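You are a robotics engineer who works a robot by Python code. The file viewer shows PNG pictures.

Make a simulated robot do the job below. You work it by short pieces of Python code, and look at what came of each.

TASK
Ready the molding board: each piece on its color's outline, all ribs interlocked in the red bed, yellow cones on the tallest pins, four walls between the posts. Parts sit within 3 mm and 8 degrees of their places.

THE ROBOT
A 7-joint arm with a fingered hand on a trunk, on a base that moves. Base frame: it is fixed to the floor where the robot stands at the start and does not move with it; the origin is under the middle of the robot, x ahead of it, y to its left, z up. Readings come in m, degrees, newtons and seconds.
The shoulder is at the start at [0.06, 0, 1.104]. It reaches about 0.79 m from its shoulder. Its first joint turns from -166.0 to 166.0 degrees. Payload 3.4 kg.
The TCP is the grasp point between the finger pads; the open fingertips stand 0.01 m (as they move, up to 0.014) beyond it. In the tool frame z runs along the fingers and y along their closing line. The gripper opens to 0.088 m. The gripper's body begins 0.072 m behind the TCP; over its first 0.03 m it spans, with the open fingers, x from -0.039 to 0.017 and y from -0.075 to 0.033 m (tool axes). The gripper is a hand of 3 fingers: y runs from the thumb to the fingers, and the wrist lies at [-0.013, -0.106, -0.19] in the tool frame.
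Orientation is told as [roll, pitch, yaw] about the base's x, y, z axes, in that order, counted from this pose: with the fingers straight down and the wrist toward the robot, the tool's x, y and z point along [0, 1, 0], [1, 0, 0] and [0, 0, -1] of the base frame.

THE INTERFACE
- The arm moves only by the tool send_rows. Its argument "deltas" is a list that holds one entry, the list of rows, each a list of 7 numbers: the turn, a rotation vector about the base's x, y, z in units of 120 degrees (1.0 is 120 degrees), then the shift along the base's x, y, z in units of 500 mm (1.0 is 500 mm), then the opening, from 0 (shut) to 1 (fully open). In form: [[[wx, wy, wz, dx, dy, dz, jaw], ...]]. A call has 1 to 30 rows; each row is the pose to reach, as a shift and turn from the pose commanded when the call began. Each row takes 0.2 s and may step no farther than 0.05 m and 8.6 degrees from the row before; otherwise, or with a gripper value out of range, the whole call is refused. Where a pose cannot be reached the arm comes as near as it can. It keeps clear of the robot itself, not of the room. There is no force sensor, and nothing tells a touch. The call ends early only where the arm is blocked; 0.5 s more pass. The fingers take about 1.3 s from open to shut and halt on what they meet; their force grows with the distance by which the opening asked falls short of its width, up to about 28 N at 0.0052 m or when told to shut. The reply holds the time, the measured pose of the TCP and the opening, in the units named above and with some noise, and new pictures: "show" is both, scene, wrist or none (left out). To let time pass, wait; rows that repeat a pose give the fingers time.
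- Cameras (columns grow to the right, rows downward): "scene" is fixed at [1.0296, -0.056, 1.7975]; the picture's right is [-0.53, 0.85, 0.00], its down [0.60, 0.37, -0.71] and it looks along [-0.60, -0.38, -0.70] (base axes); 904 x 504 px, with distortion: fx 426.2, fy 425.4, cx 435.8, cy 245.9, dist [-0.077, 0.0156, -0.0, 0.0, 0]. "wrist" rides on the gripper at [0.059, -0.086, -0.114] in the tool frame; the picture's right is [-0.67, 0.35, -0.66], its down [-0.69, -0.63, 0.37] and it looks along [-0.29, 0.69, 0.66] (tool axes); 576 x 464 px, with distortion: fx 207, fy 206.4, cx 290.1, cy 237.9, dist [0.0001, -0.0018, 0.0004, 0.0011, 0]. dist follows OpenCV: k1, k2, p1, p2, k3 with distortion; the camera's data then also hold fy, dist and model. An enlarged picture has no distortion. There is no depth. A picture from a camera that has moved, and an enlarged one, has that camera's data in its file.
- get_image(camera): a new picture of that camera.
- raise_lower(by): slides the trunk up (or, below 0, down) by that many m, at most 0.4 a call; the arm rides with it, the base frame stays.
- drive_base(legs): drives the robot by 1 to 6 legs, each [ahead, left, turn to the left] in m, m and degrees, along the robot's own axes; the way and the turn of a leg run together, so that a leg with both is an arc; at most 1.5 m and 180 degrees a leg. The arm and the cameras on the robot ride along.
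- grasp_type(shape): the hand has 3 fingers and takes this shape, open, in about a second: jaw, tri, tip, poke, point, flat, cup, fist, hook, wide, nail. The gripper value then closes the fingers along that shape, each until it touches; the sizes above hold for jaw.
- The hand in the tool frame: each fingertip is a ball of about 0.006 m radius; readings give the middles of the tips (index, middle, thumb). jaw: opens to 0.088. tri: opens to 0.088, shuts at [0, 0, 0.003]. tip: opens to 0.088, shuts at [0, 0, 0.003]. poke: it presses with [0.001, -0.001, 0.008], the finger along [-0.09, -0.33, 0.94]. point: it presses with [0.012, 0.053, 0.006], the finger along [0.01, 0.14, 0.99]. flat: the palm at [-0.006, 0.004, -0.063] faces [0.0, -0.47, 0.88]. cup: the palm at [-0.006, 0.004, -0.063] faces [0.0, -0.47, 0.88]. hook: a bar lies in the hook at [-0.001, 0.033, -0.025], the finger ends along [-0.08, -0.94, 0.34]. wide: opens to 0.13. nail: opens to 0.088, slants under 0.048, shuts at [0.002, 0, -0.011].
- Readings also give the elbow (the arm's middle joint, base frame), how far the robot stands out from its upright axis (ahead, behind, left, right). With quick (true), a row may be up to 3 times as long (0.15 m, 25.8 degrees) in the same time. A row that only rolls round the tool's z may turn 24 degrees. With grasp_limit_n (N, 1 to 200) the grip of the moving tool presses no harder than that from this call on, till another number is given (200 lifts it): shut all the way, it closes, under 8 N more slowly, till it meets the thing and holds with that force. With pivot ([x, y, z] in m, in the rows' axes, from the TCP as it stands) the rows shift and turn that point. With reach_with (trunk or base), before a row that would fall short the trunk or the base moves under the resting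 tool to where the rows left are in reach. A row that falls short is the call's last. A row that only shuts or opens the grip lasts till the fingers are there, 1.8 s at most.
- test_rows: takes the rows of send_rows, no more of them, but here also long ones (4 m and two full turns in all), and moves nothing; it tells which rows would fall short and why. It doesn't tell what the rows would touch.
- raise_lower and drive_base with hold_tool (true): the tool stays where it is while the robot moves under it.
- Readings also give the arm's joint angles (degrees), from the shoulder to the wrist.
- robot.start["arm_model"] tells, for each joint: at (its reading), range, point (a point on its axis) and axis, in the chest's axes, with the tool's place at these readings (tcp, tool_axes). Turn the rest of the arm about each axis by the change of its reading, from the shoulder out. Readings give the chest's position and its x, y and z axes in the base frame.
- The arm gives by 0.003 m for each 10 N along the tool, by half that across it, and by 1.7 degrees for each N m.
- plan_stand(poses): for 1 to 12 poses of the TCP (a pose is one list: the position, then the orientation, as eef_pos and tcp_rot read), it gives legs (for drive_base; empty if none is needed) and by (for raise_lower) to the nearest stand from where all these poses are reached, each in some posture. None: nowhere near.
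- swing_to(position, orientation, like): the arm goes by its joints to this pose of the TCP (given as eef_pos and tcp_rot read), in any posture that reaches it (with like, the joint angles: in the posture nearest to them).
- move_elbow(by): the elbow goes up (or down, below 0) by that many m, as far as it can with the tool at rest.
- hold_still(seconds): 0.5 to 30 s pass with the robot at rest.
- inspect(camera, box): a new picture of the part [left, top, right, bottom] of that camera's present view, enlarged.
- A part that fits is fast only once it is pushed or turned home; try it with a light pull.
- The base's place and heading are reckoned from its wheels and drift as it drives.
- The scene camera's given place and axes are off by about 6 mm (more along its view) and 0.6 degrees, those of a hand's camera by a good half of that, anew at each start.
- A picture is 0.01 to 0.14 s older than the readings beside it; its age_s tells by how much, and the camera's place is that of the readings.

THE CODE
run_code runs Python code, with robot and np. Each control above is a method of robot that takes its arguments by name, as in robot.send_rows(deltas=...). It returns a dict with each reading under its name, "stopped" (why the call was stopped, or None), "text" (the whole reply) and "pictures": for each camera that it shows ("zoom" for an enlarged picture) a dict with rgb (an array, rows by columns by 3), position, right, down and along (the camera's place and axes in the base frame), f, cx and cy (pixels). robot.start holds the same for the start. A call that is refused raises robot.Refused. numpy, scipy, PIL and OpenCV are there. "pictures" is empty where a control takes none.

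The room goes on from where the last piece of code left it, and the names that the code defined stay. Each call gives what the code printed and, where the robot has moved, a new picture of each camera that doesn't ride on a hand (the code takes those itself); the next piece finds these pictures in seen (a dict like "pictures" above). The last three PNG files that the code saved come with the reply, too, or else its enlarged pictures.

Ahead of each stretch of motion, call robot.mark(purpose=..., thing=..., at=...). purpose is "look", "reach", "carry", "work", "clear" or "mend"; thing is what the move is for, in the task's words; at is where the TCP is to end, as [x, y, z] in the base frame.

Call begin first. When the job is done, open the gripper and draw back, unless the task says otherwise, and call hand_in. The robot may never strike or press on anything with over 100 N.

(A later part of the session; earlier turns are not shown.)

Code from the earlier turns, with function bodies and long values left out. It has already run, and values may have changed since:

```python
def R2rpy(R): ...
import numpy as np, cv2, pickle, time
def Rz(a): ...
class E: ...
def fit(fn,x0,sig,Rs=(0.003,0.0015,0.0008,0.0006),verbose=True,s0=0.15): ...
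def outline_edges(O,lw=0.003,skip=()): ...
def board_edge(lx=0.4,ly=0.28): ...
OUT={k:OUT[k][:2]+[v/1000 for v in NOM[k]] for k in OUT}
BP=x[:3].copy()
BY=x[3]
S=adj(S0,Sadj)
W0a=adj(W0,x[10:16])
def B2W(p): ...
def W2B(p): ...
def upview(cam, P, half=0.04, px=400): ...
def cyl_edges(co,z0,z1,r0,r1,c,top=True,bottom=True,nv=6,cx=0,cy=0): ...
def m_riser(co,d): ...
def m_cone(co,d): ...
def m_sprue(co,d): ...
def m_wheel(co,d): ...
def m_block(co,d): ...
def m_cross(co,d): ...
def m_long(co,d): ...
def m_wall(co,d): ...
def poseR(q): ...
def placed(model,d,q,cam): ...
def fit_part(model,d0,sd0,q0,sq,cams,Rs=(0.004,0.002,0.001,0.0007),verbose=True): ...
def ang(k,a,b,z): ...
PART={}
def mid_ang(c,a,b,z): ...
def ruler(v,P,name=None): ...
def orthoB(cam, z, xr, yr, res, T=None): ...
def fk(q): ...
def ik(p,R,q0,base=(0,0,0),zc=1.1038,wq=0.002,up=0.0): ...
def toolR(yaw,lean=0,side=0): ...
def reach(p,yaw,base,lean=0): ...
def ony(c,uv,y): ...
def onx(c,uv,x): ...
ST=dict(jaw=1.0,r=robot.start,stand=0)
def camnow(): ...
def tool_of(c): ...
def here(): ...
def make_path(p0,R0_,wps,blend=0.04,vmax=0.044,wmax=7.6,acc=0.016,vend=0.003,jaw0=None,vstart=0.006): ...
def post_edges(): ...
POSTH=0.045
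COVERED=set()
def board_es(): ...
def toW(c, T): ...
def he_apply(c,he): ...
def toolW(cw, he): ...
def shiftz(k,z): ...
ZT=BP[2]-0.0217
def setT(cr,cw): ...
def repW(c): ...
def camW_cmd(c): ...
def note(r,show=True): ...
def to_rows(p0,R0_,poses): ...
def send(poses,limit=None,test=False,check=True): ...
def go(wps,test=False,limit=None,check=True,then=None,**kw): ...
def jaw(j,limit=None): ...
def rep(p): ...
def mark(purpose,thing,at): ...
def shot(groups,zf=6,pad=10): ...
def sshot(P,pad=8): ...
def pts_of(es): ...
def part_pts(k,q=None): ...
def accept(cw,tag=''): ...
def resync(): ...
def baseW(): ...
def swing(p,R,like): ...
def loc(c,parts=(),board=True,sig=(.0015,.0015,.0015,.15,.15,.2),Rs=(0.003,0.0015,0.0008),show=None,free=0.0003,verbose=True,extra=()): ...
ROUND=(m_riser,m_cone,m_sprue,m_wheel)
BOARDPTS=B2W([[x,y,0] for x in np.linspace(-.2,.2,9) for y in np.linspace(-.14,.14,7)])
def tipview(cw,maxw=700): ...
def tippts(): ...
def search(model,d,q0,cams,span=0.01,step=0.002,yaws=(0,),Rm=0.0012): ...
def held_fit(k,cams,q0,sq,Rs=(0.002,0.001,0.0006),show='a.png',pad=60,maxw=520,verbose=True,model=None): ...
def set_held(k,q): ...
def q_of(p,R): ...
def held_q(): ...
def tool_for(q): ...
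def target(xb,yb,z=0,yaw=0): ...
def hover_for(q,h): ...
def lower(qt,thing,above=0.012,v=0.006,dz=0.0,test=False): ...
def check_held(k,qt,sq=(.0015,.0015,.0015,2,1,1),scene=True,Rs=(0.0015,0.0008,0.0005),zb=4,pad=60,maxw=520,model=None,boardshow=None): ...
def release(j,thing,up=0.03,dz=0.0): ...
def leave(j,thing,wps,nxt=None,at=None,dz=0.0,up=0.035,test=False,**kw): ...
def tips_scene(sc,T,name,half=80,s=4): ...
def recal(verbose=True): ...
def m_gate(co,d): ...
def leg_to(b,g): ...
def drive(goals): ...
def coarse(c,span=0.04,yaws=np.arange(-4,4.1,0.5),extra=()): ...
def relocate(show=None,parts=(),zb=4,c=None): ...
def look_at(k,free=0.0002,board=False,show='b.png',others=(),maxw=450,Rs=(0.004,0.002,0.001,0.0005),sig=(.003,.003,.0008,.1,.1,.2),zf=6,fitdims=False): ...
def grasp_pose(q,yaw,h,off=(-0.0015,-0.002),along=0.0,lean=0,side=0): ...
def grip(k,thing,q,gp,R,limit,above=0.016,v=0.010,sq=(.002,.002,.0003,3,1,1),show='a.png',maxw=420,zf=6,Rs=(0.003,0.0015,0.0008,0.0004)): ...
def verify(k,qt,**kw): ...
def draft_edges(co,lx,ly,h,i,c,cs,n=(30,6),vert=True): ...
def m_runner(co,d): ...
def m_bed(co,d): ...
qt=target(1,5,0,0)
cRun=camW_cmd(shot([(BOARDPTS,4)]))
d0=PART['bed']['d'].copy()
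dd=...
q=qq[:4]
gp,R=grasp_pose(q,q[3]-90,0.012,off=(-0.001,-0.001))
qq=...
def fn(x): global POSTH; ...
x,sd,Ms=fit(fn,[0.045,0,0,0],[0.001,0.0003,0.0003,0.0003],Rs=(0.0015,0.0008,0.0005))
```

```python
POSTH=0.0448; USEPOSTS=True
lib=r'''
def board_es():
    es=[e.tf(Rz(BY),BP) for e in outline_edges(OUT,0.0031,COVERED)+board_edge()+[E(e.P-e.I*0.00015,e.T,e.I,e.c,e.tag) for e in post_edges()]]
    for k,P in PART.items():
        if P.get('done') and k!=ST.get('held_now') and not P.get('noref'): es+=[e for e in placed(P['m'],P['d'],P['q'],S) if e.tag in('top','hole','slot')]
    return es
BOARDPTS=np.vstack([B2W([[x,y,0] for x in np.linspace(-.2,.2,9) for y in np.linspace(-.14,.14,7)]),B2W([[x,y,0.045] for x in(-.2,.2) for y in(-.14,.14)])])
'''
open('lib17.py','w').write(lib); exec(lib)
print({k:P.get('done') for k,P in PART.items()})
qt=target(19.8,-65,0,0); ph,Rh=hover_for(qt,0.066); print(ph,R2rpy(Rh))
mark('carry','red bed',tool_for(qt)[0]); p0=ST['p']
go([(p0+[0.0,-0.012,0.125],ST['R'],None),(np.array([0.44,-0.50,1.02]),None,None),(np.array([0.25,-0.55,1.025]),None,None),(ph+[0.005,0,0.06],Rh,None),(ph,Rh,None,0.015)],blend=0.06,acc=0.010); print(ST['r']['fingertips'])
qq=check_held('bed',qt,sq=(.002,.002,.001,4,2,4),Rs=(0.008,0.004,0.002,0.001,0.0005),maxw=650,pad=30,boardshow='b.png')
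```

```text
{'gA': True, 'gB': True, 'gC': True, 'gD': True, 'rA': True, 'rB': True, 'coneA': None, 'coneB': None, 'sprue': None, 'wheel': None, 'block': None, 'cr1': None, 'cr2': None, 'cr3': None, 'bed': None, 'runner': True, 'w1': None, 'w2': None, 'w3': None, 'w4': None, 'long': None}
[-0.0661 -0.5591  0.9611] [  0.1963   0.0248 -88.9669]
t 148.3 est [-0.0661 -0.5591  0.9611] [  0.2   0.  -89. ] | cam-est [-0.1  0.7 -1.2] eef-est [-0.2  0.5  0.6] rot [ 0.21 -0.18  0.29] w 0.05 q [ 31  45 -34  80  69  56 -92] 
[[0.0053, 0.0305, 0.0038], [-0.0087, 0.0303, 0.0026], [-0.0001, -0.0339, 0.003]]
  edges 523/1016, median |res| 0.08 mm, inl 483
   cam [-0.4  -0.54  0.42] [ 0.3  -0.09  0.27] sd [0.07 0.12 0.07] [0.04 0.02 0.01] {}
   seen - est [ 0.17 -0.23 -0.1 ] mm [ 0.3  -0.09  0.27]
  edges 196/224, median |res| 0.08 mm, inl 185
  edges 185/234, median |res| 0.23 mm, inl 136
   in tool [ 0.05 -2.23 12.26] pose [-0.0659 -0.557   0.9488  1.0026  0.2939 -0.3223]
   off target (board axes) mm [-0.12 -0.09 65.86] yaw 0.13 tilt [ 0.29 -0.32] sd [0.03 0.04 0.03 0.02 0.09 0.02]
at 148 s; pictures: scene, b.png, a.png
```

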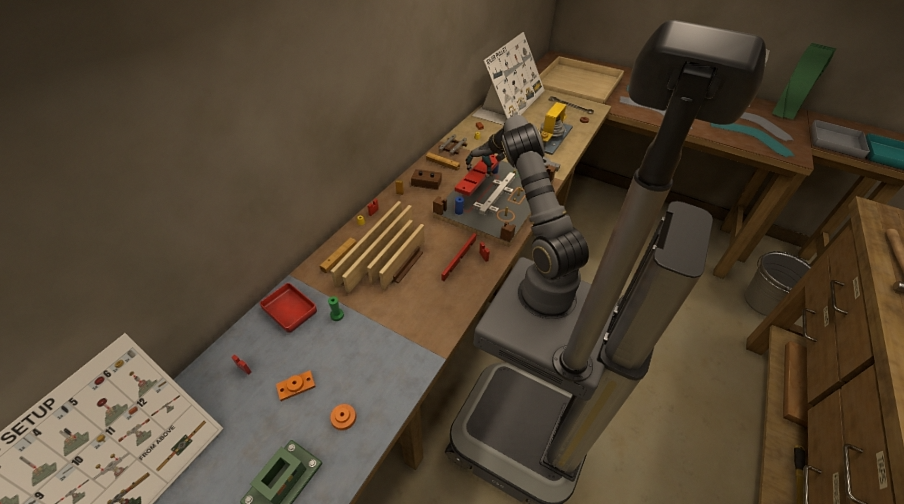

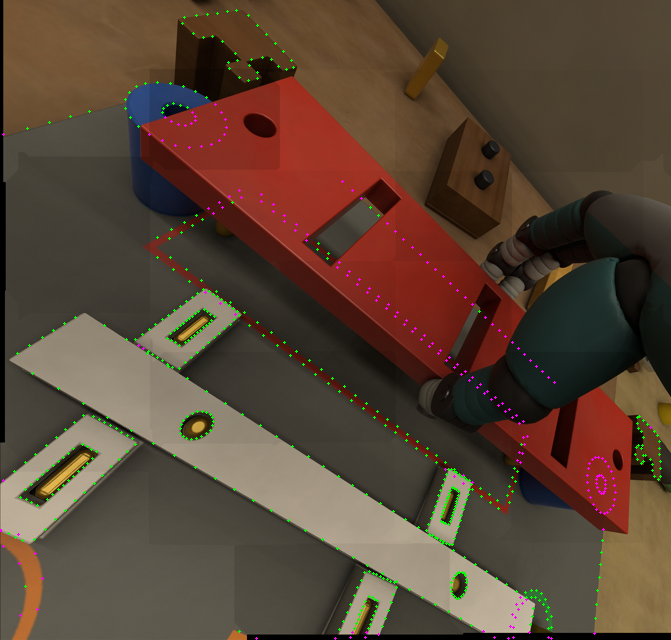

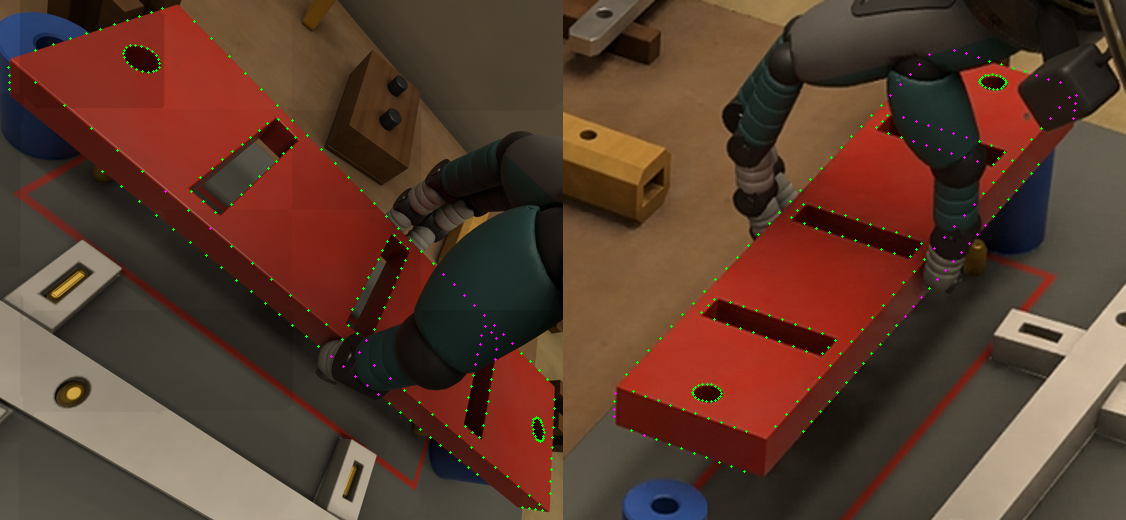

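```python
pt,Rt=tool_for(qt)
go([(pt+[0,0,0.059],Rt,None,0.008),(pt+[0,0,0.016],Rt,None,0.012)],blend=0.002,vstart=0.004,vend=0.002)
qq=check_held('bed',qt,sq=(.002,.002,.002,2,2,2),Rs=(0.003,0.0015,0.0008,0.0005),maxw=560,pad=30)
```

```text
t 149.8 est [-0.0658 -0.5591  0.9112] [ -0.    0.  -88.8] | cam-est [1.1 0.5 1. ] eef-est [-0.1  0.3  1.9] rot [-0.07  0.02  0.08] w 0.05 q [ 32  50 -32  82  75  53 -99] 
  edges 432/1016, median |res| 0.08 mm, inl 384
   cam [0.17 0.13 0.53] [-0.06  0.04  0.13] sd [0.07 0.09 0.07] [0.04 0.02 0.02] {}
   seen - est [ 0.29 -0.11  0.66] mm [-0.06  0.04  0.13]
  edges 190/224, median |res| 0.07 mm, inl 188
  edges 149/234, median |res| 0.13 mm, inl 137
   in tool [ 0.02 -2.19 12.21] pose [-0.0655 -0.5571  0.8996  0.992   0.1238  0.0491]
   off target (board axes) mm [ 0.24 -0.16 16.7 ] yaw 0.12 tilt [0.12 0.05] sd [0.03 0.03 0.03 0.02 0.09 0.02]
at 150 s; pictures: scene, a.png
```

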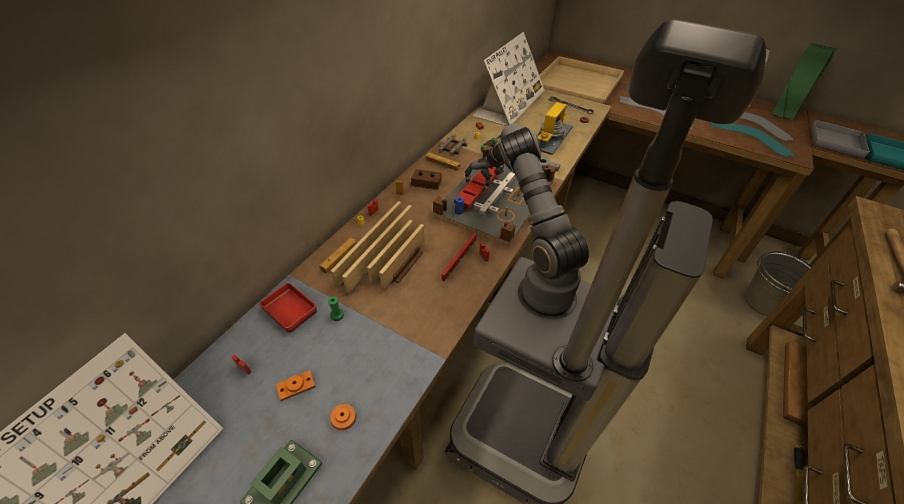

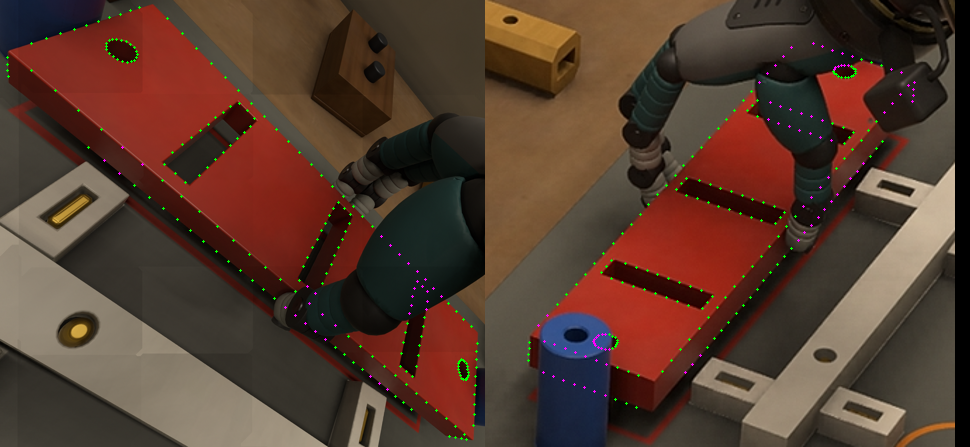

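```python
qt=target(20,-65,0,0); lower(qt,'red bed',0.013,v=0.006,dz=0.0)
qq=check_held('bed',qt,sq=(.002,.002,.003,2,2,2),Rs=(0.003,0.0015,0.0008,0.0005),maxw=560,pad=30)
B=baseW()
for name,p,yaws in [('sprue',PART['sprue']['q'][:3]+[0,0,.055],[-60,-90]),('sprueT',B2W([-.142,.005,.055]),[-150,-120]),('wheel',PART['wheel']['q'][:3]+[0,0,.011],[-30,-60]),('wheelT',B2W([.09,.076,.011]),[-179,-160]),('block',PART['block']['q'][:3]+[0,0,.02],[-32,-45]),('blockT',B2W([-.03,.069,.02]),[-179,1])]:
    for y in yaws:
        D,(q,e,pts)=reach(p,y,B); print(name,y,'D %.3f'%D,'err %.1f'%e,np.round(q),pts[3])
```

```text
t 150.8 est [-0.0656 -0.5591  0.8951] [ -0.   -0.2 -88.8] | cam-est [-0.5  0.5 -0.4] eef-est [-0.5  1.   0.2] rot [-0.27 -0.25 -0.16] w 0.05 q [  33   52  -30   82   76   51 -101] 
  edges 276/1016, median |res| 0.08 mm, inl 243
   cam [-0.21  0.53 -0.02] [-0.26 -0.2  -0.16] sd [0.1  0.1  0.11] [0.05 0.04 0.03] {}
   seen - est [-0.05  0.18  0.17] mm [-0.26 -0.2  -0.16]
  edges 188/224, median |res| 0.06 mm, inl 182
  edges 139/234, median |res| 0.11 mm, inl 124
   in tool [ 0.02 -2.17 12.25] pose [-0.0656 -0.5568  0.8831  0.6796 -0.2289  0.0034]
   off target (board axes) mm [0.01 0.1  0.13] yaw -0.19 tilt [-0.23  0.  ] sd [0.03 0.04 0.03 0.02 0.08 0.02]
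sprue -60 D 0.444 err 0.0 [-42.  39. -14.  93.  29.  13. -21.] [ 0.4209 -0.313   1.285 ]
sprue -90 D 0.457 err 0.0 [-57.  44. -26.  89. -18.  23.  58.] [ 0.461  -0.2879  1.2712]
sprueT -150 D 0.512 err 0.0 [ 54.  50. -11.  68.  16.  25.  -9.] [ 0.1161 -0.2957  1.2441]
sprueT -120 D 0.535 err 0.0 [ 64.  56.  -3.  58.  37.  40. -58.] [ 0.0865 -0.2712  1.2207]
wheel -30 D 0.465 err 0.0 [-69.  48. -11.  86.  31.  10. -24.] [ 0.4993 -0.2487  1.2519]
wheel -60 D 0.477 err 0.0 [-82.  52. -21.  82. -23.  21.  63.] [ 0.5204 -0.2071  1.238 ]
wheelT -179 D 0.302 err 0.0 [-15.  35. -58. 131. -12.   7.  69.] [ 0.3153 -0.3329  1.3076]
wheelT -160 D 0.284 err 0.0 [ 34.  17. -12. 136.  62. -13. -39.] [ 0.2322 -0.2554  1.3428]
block -32 D 0.550 err 0.0 [-51.  67.  -7.  49.  22.  29. -23.] [ 0.4938 -0.3281  1.1738]
block -45 D 0.546 err 0.0 [-55.  66. -10.  51.   8.  27.   4.] [ 0.5027 -0.3142  1.1786]
blockT -179 D 0.394 err 0.0 [ 17.  40. -43. 108.   6.  12.  39.] [ 0.2237 -0.3416  1.2865]
blockT 1 D 0.588 err 10.1 [  69.   86.   45.   14.  -25.  115. -146.] [ 0.0646 -0.2885  1.1   ]
at 151 s; pictures: scene, a.png
```

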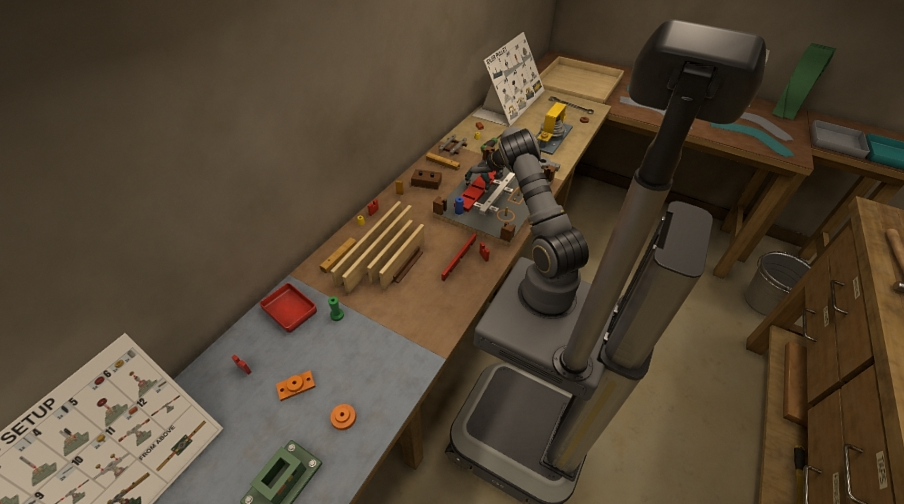

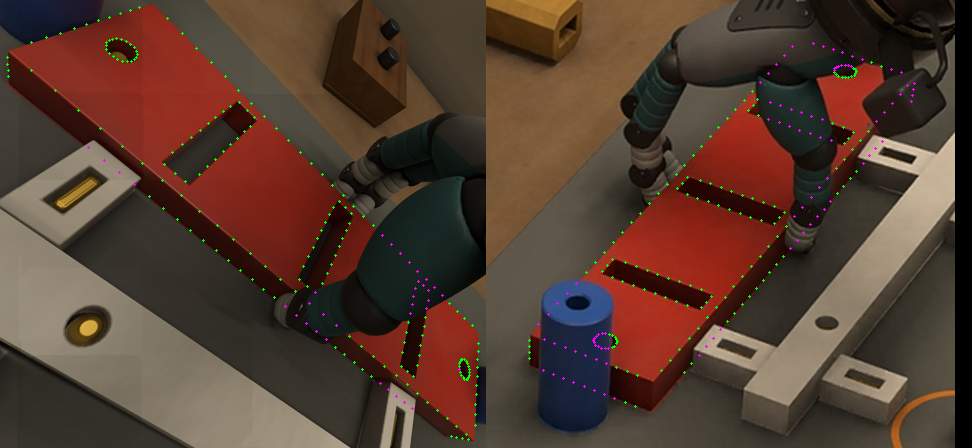

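```python
leave(0.77,'red bed',None,up=0.045); verify('bed',qt,sq=(.001,.001,.001,1,.5,.5)); COVERED.add('bed'); recal()
q=PART['sprue']['q']; gp,R=grasp_pose(q,-75,0.058,off=(-0.002,-0.001))
mark('reach','green sprue',gp); go([(ST['p']+[0.02,0,0.06],None,None),(gp+[-0.015,0.005,0.10],R,0.48),(gp+[0,0,0.036],R,0.48,0.03)],blend=0.06,vstart=0.012); print(ST['r']['fingertips'])
q=look_at('sprue',maxw=600)
```

```text
t 153.0 est [-0.0656 -0.5589  0.9403] [  0.2  -0.4 -89. ] | cam-est [-0.5  1.1 -1.7] eef-est [-0.6  1.3  0.6] rot [ 0.06  0.11 -0.02] w 0.0683 q [ 32  47 -33  82  72  54 -95] 
   seen - est [-0.04  0.21 -0.99] mm [ 0.12  0.11 -0.01]
  edges 191/224, median |res| 0.04 mm, inl 187
  edges 177/234, median |res| 0.11 mm, inl 168
   bed seated off (board axes) mm [-0.12  0.51 -0.09] yaw -0.02 tilt [-0.02  0.01]
psi -1.85 t [0.0072 0.0188 0.0012] rms [0.54 0.57 0.46]
t 157.9 est [ 0.5973 -0.6301  0.9552] [  0.   0. -75.] | cam-est [ 0.5 -1.1 -0.3] eef-est [ 0.6 -0.2 -0.3] rot [-0.1   0.37  0.17] w 0.0414 q [-58  39 -32  91  14  20  12] 
[[0.004, 0.0267, 0.0036], [-0.0093, 0.0271, 0.0034], [-0.0011, -0.0271, 0.0028]]
  edges 91/102, median |res| 0.10 mm, inl 82
   sprue seen - expected [-0.24 -0.98  1.27  0.  ]
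at 158 s; pictures: scene, a.png, b.png
```

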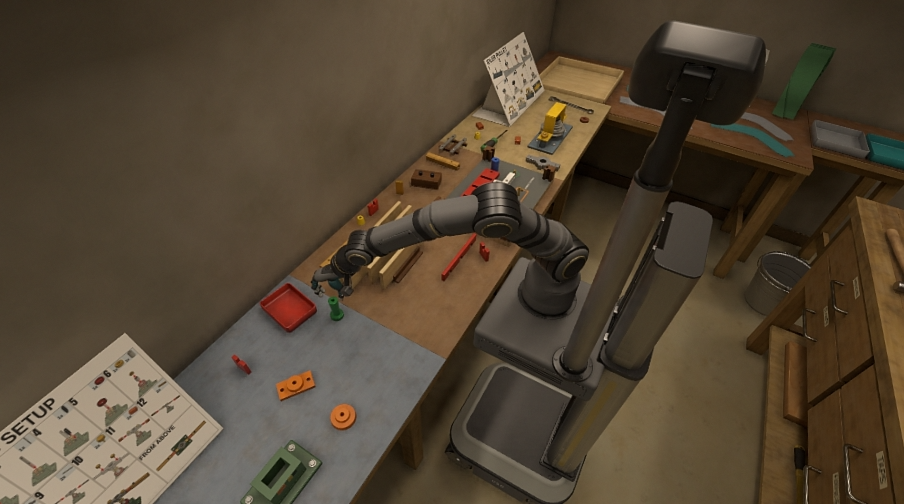

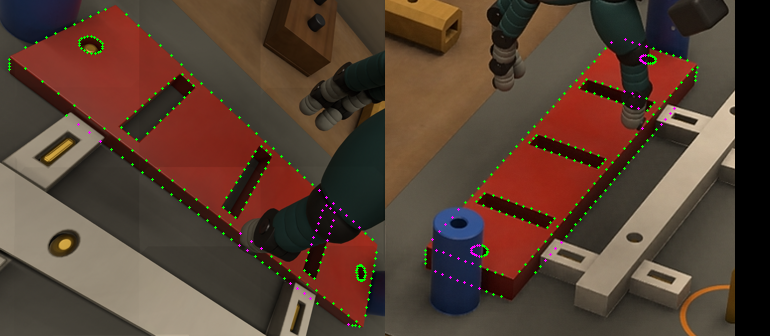

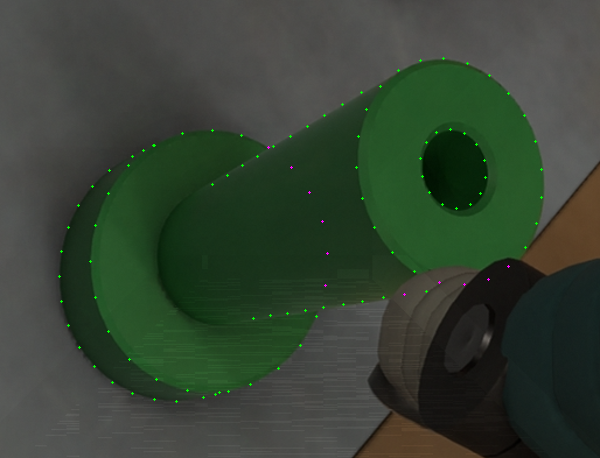

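```python
def refit_dims(k,q,sd,c=None):
    P=PART[k]; c=c or ST['lastc']; rnd=P['m'] in ROUND; n=len(P['d']); qs=P['q'][:4].copy()
    def fn(x): return [(c,placed(P['m'],x[8:],x[:4],c)),(S,placed(P['m'],x[8:],x[4:8],S))]
    x,s,Ms=fit(fn,np.r_[q[:4],qs,P['d']],np.r_[.002,.002,.0005,0 if rnd else 2,.002,.002,.001,0 if rnd else 2,sd],Rs=(0.0015,0.0008,0.0005)); print('   dims',np.round(x[8:]*1000,2),'z',np.round((x[[2,6]]-ZT)*1000,2)); P['d']=x[8:]; return x[:4]
q=refit_dims('sprue',q,[.0003,.0007,.0005,.0003,.001,.0003])
gp,R=grasp_pose(q,-75,0.058,off=(-0.0015,-0.001))
qq=grip('sprue','green sprue',q,gp,R,6,above=0.022,v=0.014,show='b.png',sq=(.002,.002,.0004,0,3,3),Rs=(0.004,0.002,0.001,0.0005))
qt=target(-142,5,0,-75); ph,Rh=hover_for(qt,0.027); print(ph,R2rpy(Rh))
mark('carry','green sprue',tool_for(qt)[0]); p0=ST['p']
go([(p0+[-0.003,0.003,0.125],ST['R'],None),(ph+[0.015,-0.003,0.085],Rh,None),(ph,Rh,None,0.025)],blend=0.06); print(ST['r']['fingertips'])
qq=check_held('sprue',qt,sq=(.002,.002,.001,0,3,3),Rs=(0.004,0.002,0.001,0.0005),maxw=450)
```

```text
edges 90/102, median |res| 0.11 mm, inl 86
  edges 93/102, median |res| 0.05 mm, inl 87
   dims [17.99 10.53  9.25 12.9  68.83  4.55] z [1.24 0.03]
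t 160.6 est [ 0.5966 -0.6311  0.9205] [  0.   0. -75.] | cam-est [-1.1 -0.6 -2.4] eef-est [-0.6  0.2 -1.2] rot [-0.2   0.34  0.03] w 0.0171 q [-56  43 -29  92  16  15  12] 
   tips [[0.0049, 0.0131, 0.0025], [-0.0089, 0.0123, 0.003], [0.0006, -0.016, 0.0017]]
  edges 80/102, median |res| 0.04 mm, inl 76
   in tool [-1.1  -0.6  57.19] pose [ 0.5954 -0.6308  0.8633  0.      0.4126 -0.7023]
[-0.228  -0.4912  0.9671] [  -0.7852   -0.2168 -149.1272]
t 167.3 est [-0.228  -0.4912  0.9671] [  -0.8   -0.2 -149.1] | cam-est [-0.7 -0.2  0.4] eef-est [-0.4  0.6 -0.9] rot [-0.12  0.09 -0.21] w 0.0159 q [ -92  -59 -128   66  -65   40   32] 
[[0.0056, 0.0116, 0.0034], [-0.0086, 0.0133, 0.0024], [-0.0001, -0.0164, 0.0034]]
  edges 382/1050, median |res| 0.08 mm, inl 350
   cam [-1.04 -0.44 -1.55] [-0.06  0.09 -0.16] sd [0.15 0.12 0.1 ] [0.03 0.05 0.02] {}
   seen - est [-1.19 -0.26 -1.39] mm [-0.06  0.09 -0.16]
  edges 74/102, median |res| 0.04 mm, inl 72
  edges 71/102, median |res| 0.10 mm, inl 58
   in tool [-1.39 -0.5  56.44] pose [ -0.2301  -0.4895   0.9093 -74.2828  -1.2492   0.1715]
   off target (board axes) mm [-1.5  -0.1  26.37] yaw -0.16 tilt [-1.25  0.17] sd [0.09 0.05 0.1  0.   0.1  0.07]
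at 167 s; pictures: scene, b.png, a.png
```

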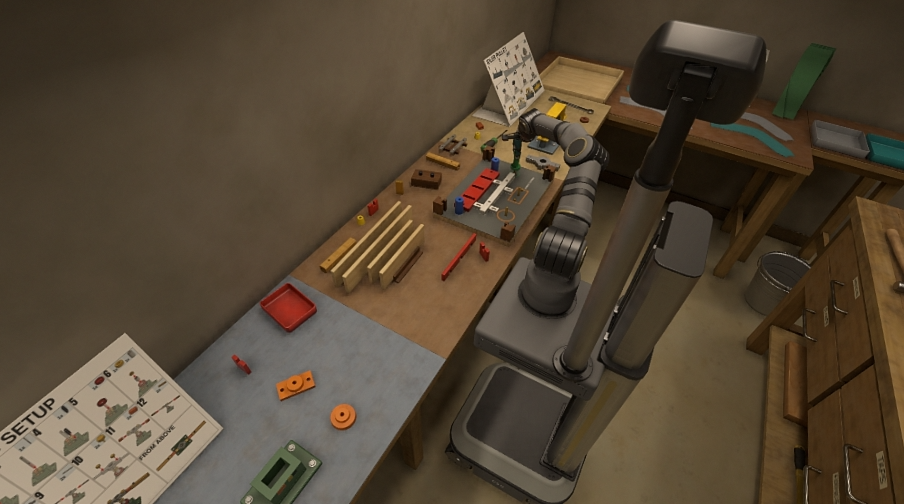

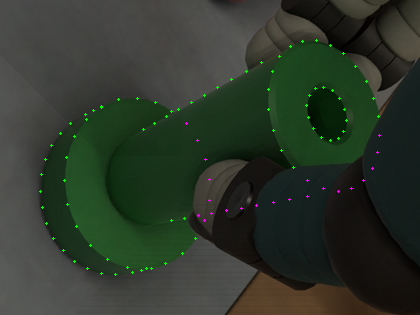

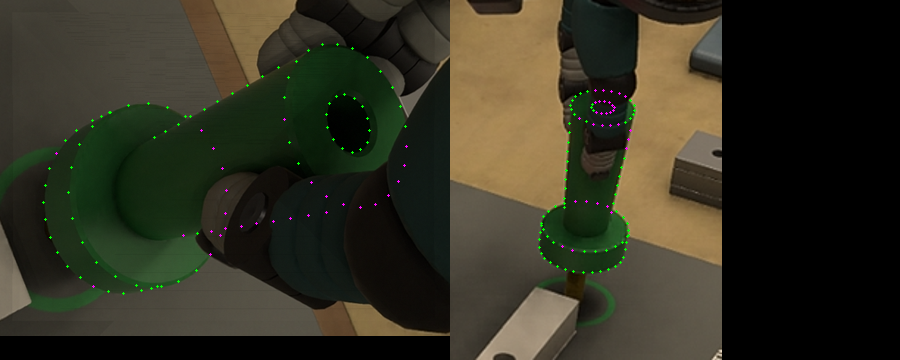

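```python
lower(qt,'green sprue',0.021,v=0.008,dz=0.0); print(ST['r']['fingertips'],ST['r']['elbow'])
qq=check_held('sprue',qt,sq=(.002,.002,.002,0,3,3),Rs=(0.003,0.0015,0.0008,0.0004),maxw=400)
```

```text
t 168.4 est [-0.2289 -0.4915  0.9393] [  -0.3    0.8 -149.1] | cam-est [0.8 0.2 0.3] eef-est [1.5 0.6 1.7] rot [ 0.   -0.17  0.27] w 0.0159 q [ -93  -62 -129   65  -65   39   32] 
[[0.0056, 0.0116, 0.0034], [-0.0086, 0.0133, 0.0024], [-0.0001, -0.0164, 0.0034]] [0.0635, -0.2233, 1.2087]
  edges 379/1050, median |res| 0.07 mm, inl 347
   cam [0.67 0.09 0.8 ] [ 0.07 -0.14  0.17] sd [0.13 0.1  0.09] [0.03 0.05 0.02] {}
   seen - est [ 0.93 -0.06  0.56] mm [ 0.07 -0.14  0.17]
  edges 64/102, median |res| 0.03 mm, inl 62
  edges 59/102, median |res| 0.11 mm, inl 47
   in tool [-1.72 -0.32 56.07] pose [ -0.2279  -0.4892   0.8839 -73.9566  -0.3044   0.3065]
   off target (board axes) mm [0.73 0.19 0.94] yaw 0.17 tilt [-0.3   0.31] sd [0.11 0.05 0.11 0.   0.1  0.07]
at 168 s; pictures: scene, a.png
```

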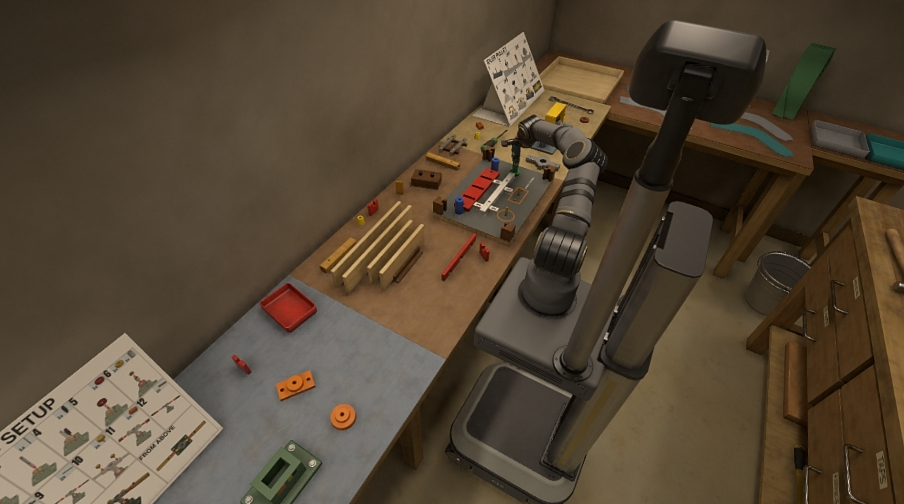

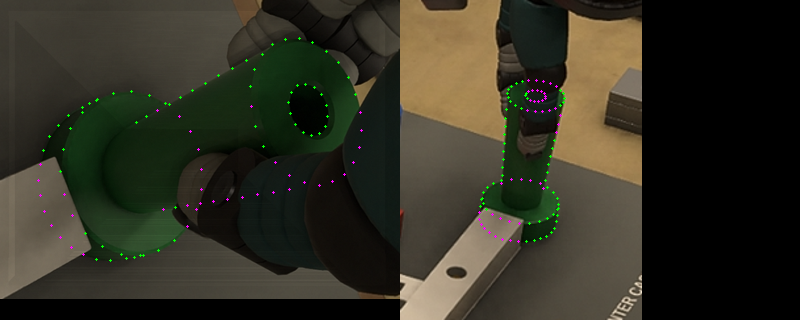

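```python
leave(0.48,'green sprue',None,up=0.05); verify('sprue',qt,sq=(.001,.001,.001,0,1,1)); COVERED.add('sprue'); recal()
q=PART['block']['q']; gp,R=grasp_pose(q,q[3]-1.0,0.0205,off=(-0.0015,-0.001))
wps=[(ST['p']+[0.04,-0.005,0.04],None,None),(gp+[-0.06,-0.01,0.13],R,0.61),(gp+[0,0,0.032],R,0.61,0.03)]
go(wps,blend=0.07,vstart=0.012,vmax=0.048,test=True);
```

```text
t 171.0 est [-0.228  -0.4916  0.9899] [  -0.3    1.  -149. ] | cam-est [-0.3  0.6 -1.9] eef-est [-0.1 -0.5 -1.2] rot [-0.06  0.06 -0.  ] w 0.0397 q [ -92  -59 -125   63  -62   45   28] 
   seen - est [-0.19  0.16 -1.89] mm [ 0.02  0.04 -0.06]
  edges 77/102, median |res| 0.04 mm, inl 73
  edges 83/102, median |res| 0.10 mm, inl 72
   sprue seated off (board axes) mm [0.5  0.14 0.66] yaw 0.00 tilt [-0.3   0.08]
psi -1.85 t [0.0073 0.0187 0.0011] rms [0.51 0.57 0.58]
26 rows; would fall short: row 20, 21, 22, 23, 24, 25, 26 (row 20: joint 1 at its end (1 is at the shoulder); short by 0.026 m and 3.0 degrees; another posture of the arm reaches the last pose; with reach_with the robot looks for a place from which the rows are in reach)
at 171 s; pictures: scene, a.png
```

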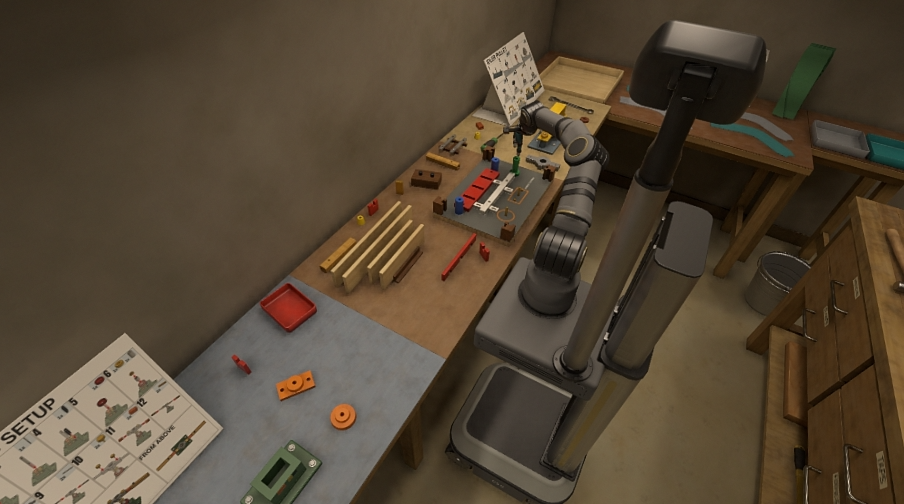

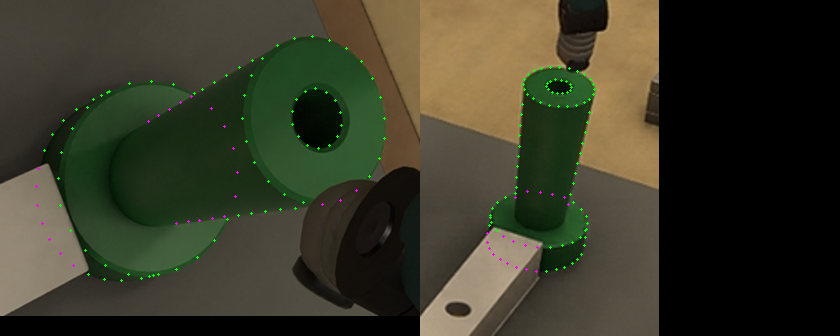

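```python
for mid in [(0.25,-0.555,1.05),(0.25,-0.53,1.06),(0.25,-0.50,1.06),(0.2,-0.50,1.10),(0.25,-0.47,1.06),(0.3,-0.52,1.12)]:
    wps=[(ST['p']+[0.04,-0.003,0.04],None,None),(np.array(mid),None,None),(gp+[-0.06,0.0,0.13],R,0.61),(gp+[0,0,0.032],R,0.61,0.03)]
    print(mid,end=' '); go(wps,blend=0.09,vstart=0.012,vmax=0.048,test=True)
```

```text
(0.25, -0.555, 1.05) 26 rows; would fall short: row 20, 21, 22, 23, 24, 25, 26 (row 20: joint 1 at its end (1 is at the shoulder); short by 0.021 m and 2.0 degrees; another posture of the arm reaches the last pose; with reach_with the robot looks for a place from which the rows are in reach)
(0.25, -0.53, 1.06) 27 rows; would fall short: row 21, 22, 23, 24, 25, 26, 27 (row 21: joint 1 at its end (1 is at the shoulder); short by 0.031 m and 4.0 degrees; another posture of the arm reaches the last pose; with reach_with the robot looks for a place from which the rows are in reach)
(0.25, -0.5, 1.06) 27 rows; would fall short: row 21, 22, 23, 24, 25, 26, 27 (row 21: joint 1 at its end (1 is at the shoulder); short by 0.029 m and 3.0 degrees; another posture of the arm reaches the last pose; with reach_with the robot looks for a place from which the rows are in reach)
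(0.2, -0.5, 1.1) 27 rows; every row is in reach
(0.25, -0.47, 1.06) 27 rows; every row is in reach
(0.3, -0.52, 1.12) 27 rows; every row is in reach
at 171 s; pictures: scene
```

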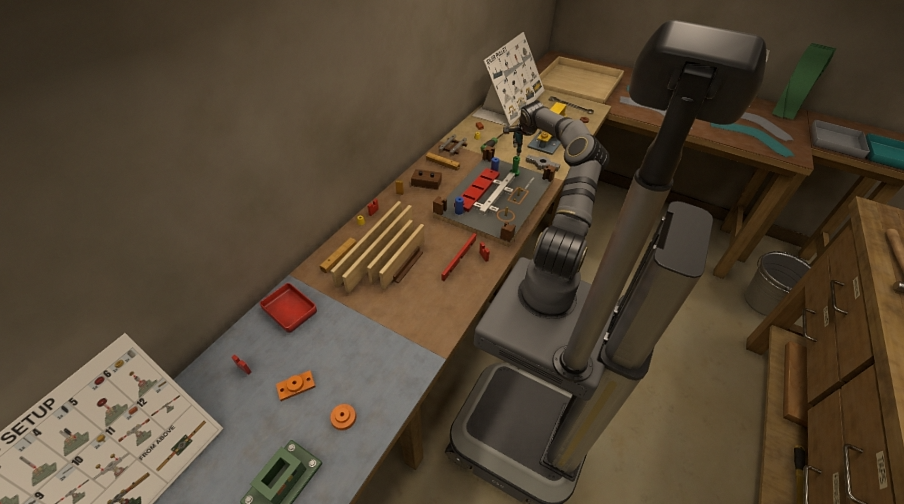

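```python
wps=[(ST['p']+[0.04,-0.003,0.04],None,None),(np.array((0.27,-0.51,1.115)),None,None),(gp+[-0.06,0.0,0.13],R,0.61),(gp+[0,0,0.032],R,0.61,0.03)]
mark('reach','orange block',gp); go(wps,blend=0.09,vstart=0.012,vmax=0.048); print(ST['r']['fingertips'])
q=look_at('block',maxw=600)
```

```text
t 177.9 est [ 0.8069 -0.575   0.9137] [  0.    0.  -32.6] | cam-est [0.6 0.3 0.4] eef-est [0.8 1.3 1.2] rot [ 0.01 -0.05 -0.02] w 0.0548 q [-61  67 -32  49  51  37 -33] 
[[0.0052, 0.0335, 0.0027], [-0.0092, 0.032, 0.0043], [0.0001, -0.033, 0.0035]]
  edges 125/152, median |res| 0.05 mm, inl 119
   block seen - expected [-1.78 -3.25  0.68 -0.13]
at 178 s; pictures: scene, b.png
```

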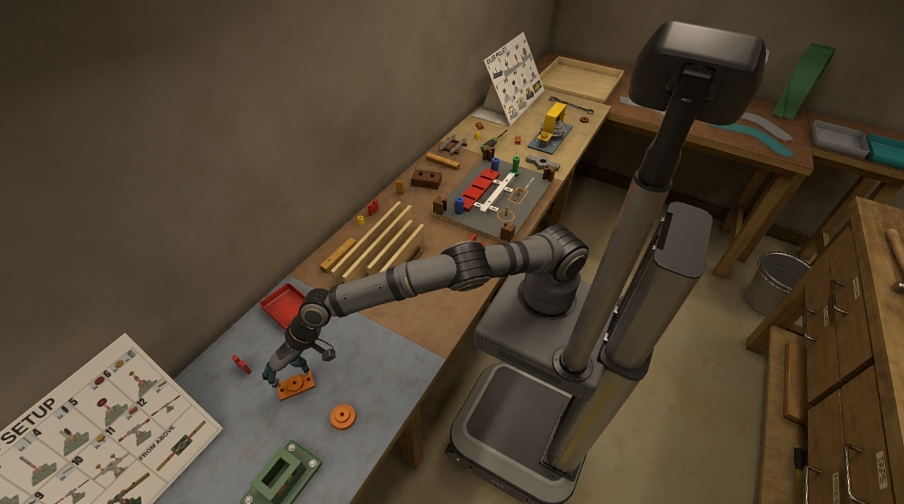

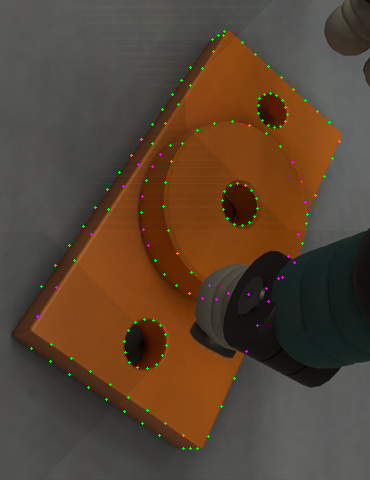

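```python
q=refit_dims('block',q,[.0004,.0004,.0006,.0004,.0008,.0003,0]); d=PART['block']['d']
gp,R=grasp_pose(q,q[3]-1.0,d[2]+0.0102,off=(-0.0015,-0.001))
qq=grip('block','orange block',q,gp,R,7,above=0.016,show='b.png',sq=(.002,.002,.0004,4,2,2),Rs=(0.004,0.002,0.001,0.0005),maxw=520)
```

```text
edges 123/152, median |res| 0.04 mm, inl 120
  edges 139/152, median |res| 0.05 mm, inl 120
   dims [83.62 43.71  9.54 18.93 18.84  4.66 31.96] z [0.52 0.51]
t 180.6 est [ 0.8052 -0.5783  0.8815] [  0.    0.  -32.7] | cam-est [0.5 1.7 0.8] eef-est [-0.4  0.7  0.8] rot [-0.05  0.02  0.09] w 0.0305 q [-61  71 -32  48  55  35 -36] 
   tips [[0.005, 0.0202, 0.0026], [-0.0089, 0.0195, 0.0025], [0.0, -0.0249, 0.0027]]
  edges 89/152, median |res| 0.03 mm, inl 83
   in tool [-1.02 -2.72 19.81] pose [  0.8024  -0.5777   0.8617 -31.0777  -0.02     0.1146]
at 181 s; pictures: scene, b.png
```

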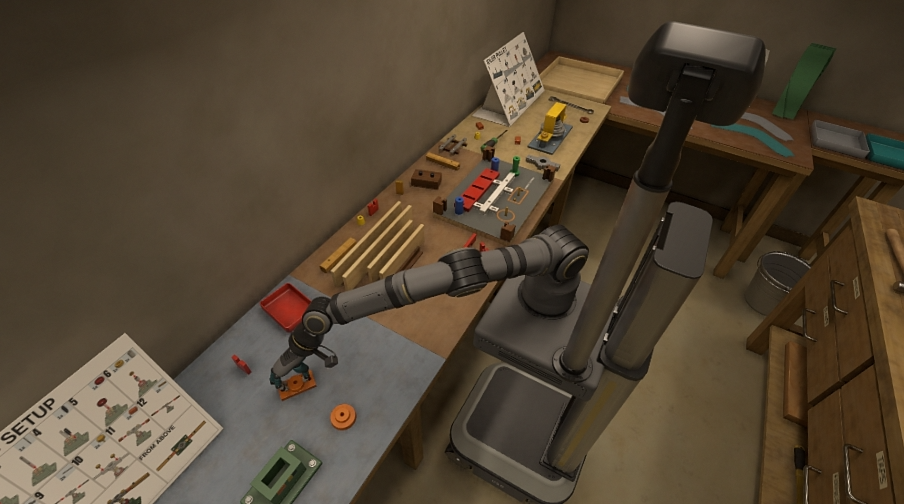

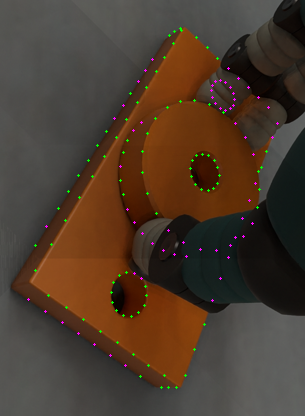

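```python
qt=target(-30,69,0,-180); ph,Rh=hover_for(qt,0.045); print(ph,R2rpy(Rh))
mark('carry','orange block',tool_for(qt)[0]); p0=ST['p']
go([(p0+[-0.008,0.0,0.11],ST['R'],None),(np.array([0.28,-0.615,1.0]),None,None),(ph+[0.015,-0.008,0.058],Rh,None),(ph,Rh,None,0.02)],blend=[0.06,0.2,0.05],vmax=0.048); print(ST['r']['fingertips'])
qq=check_held('block',qt,sq=(.002,.002,.001,4,3,3),Rs=(0.004,0.002,0.001,0.0005),maxw=500)
```

```text
[-0.1203 -0.4247  0.9477] [  0.0232  -0.114  179.2575]
t 187.4 est [-0.1203 -0.4247  0.9477] [  0.   -0.1 179.3] | cam-est [-0.4  1.1 -0.9] eef-est [0.2 0.2 1.3] rot [-0.1   0.21  0.22] w 0.0302 q [  0  52 -69 106  52  27   4] 
[[0.0041, 0.0191, 0.0033], [-0.0097, 0.0183, 0.003], [-0.0004, -0.025, 0.0019]]
  edges 562/1064, median |res| 0.08 mm, inl 523
   cam [0.23 0.39 0.28] [0.05 0.14 0.08] sd [0.09 0.1  0.08] [0.03 0.03 0.02] {}
   seen - est [-0.12  0.37  0.53] mm [0.05 0.14 0.08]
  edges 81/152, median |res| 0.06 mm, inl 71
  edges 40/152, median |res| 0.15 mm, inl 31
   in tool [-0.94 -2.88 20.  ] pose [  -0.1176   -0.4234    0.9283 -178.0823    1.1678    0.279 ]
   off target (board axes) mm [-0.    0.3  45.33] yaw 1.04 tilt [1.17 0.28] sd [0.08 0.07 0.1  0.1  0.23 0.15]
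at 187 s; pictures: scene, a.png
```

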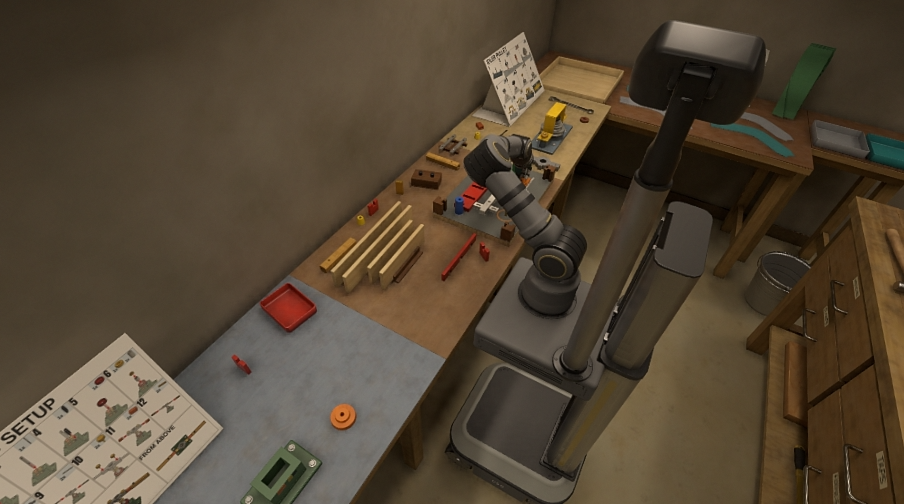

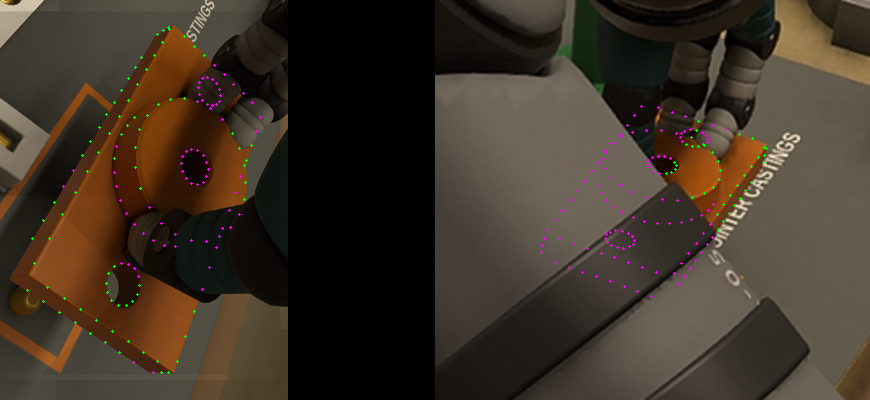

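```python
src=open('lib2.py').read().replace("(r/g>1.45)&(r/g<2.6)&(g/b>1.9)&(r>70)","(r/g>1.55)&(r/g<3.0)&(g/b>1.8)&(r>38)"); open('lib2.py','w').write(src); exec(src)
qq,sd=held_fit('block',ST['cams'],qq,(.001,.001,.001,2,2,2),Rs=(0.0015,0.0008,0.0005),show=None); set_held('block',qq)
lower(qt,'orange block',0.039,v=0.008,dz=0.0); print(ST['r']['fingertips'])
qq=check_held('block',qt,sq=(.002,.002,.002,3,3,3),Rs=(0.003,0.0015,0.0008,0.0005),maxw=500)
```

```text
edges 109/152, median |res| 0.07 mm, inl 96
  edges 46/152, median |res| 0.18 mm, inl 34
   in tool [-0.94 -2.88 19.99] pose [  -0.1176   -0.4234    0.9283 -178.0724    1.2011    0.257 ]
t 189.1 est [-0.1203 -0.425   0.9029] [ -1.2  -0.6 178.3] | cam-est [0.6 0.3 0. ] eef-est [-0.5 -0.3  0.7] rot [-0.21 -0.05  0.22] w 0.029 q [  3  56 -63 105  55  22   5] 
[[0.0041, 0.0191, 0.0033], [-0.0092, 0.018, 0.0022], [-0.0001, -0.0247, 0.0033]]
  edges 475/1064, median |res| 0.08 mm, inl 410
   cam [-0.1   0.21  0.82] [-0.14 -0.17  0.1 ] sd [0.07 0.09 0.08] [0.03 0.03 0.02] {}
   seen - est [ 0.12 -0.2   0.42] mm [-0.14 -0.17  0.1 ]
  edges 94/152, median |res| 0.06 mm, inl 83
  edges 12/152, median |res| 0.18 mm, inl 8
   in tool [-0.73 -2.89 19.8 ] pose [  -0.1174   -0.4241    0.8835 -179.432    -0.0199   -0.0944]
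   off target (board axes) mm [ 0.19 -0.46  0.61] yaw -0.31 tilt [-0.02 -0.09] sd [0.1  0.09 0.15 0.11 0.22 0.17]
at 189 s; pictures: scene, a.png
```

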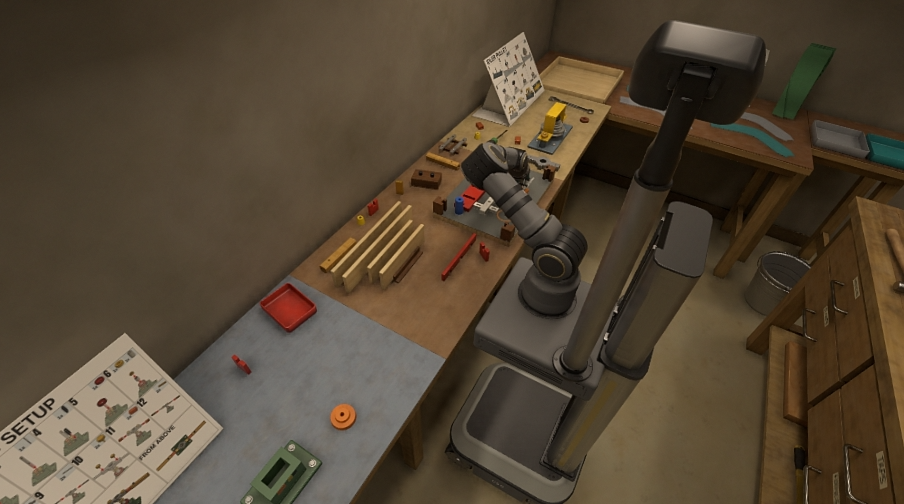

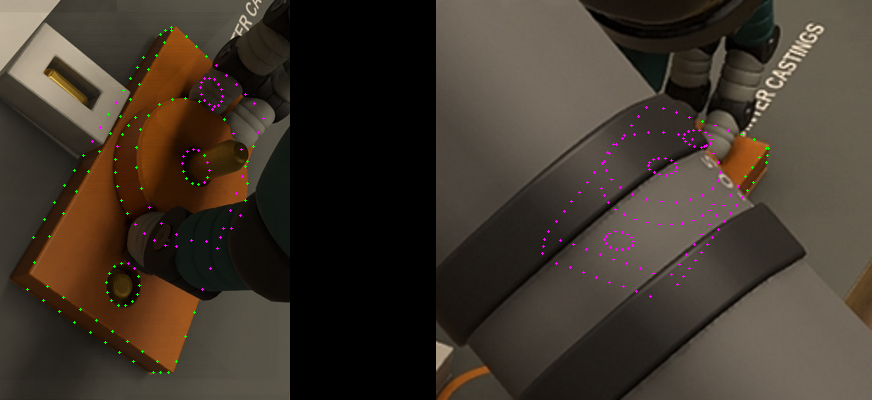

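```python
leave(0.58,'orange block',None,up=0.045); verify('block',qt,sq=(.001,.001,.001,1,1,1),scene=False); COVERED.add('block'); recal()
q=PART['wheel']['q']; gp,R=grasp_pose(q,-45,0.011,off=(-0.0015,-0.001))
wps=[(ST['p']+[0.015,-0.005,0.05],None,None),(np.array([0.28,-0.60,0.995]),None,None),(gp+[-0.025,-0.01,0.12],R,0.84),(gp+[0,0,0.036],R,0.84,0.03)]
mark('reach','orange wheel',gp); go(wps,blend=[0.05,0.2,0.06],vstart=0.012,vmax=0.048); print(ST['r']['fingertips'])
q=look_at('wheel',maxw=500)
```

```text
t 191.3 est [-0.1202 -0.4252  0.9483] [ -1.1  -0.4 178.4] | cam-est [ 0.2 -0.7 -1.1] eef-est [ 0.8 -1.3 -0.4] rot [-0.08  0.03  0.03] w 0.0521 q [ -1  54 -70 105  50  28   7] 
   seen - est [-0.31 -0.93 -0.84] mm [ 0.02  0.04 -0.02]
  edges 129/152, median |res| 0.05 mm, inl 123
   block seated off (board axes) mm [ 0.17 -0.4   0.72] yaw -0.28 tilt [-0.06 -0.17]
psi -1.86 t [0.0073 0.0186 0.0012] rms [0.52 0.62 0.62]
t 197.0 est [ 0.8048 -0.4292  0.9082] [  0.   0. -45.] | cam-est [ 2.5  1.3 -2. ] eef-est [ 0.5  1.9 -1.6] rot [-0.25  0.02 -0.07] w 0.0751 q [-97  55 -48  86  55  23 -14] 
[[0.0043, 0.042, 0.0041], [-0.0091, 0.0433, 0.0028], [0.0003, -0.0429, 0.0028]]
  edges 70/90, median |res| 0.11 mm, inl 64
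   wheel seen - expected [-1.51 -4.24  0.92  0.  ]
at 197 s; pictures: scene, a.png, b.png
```

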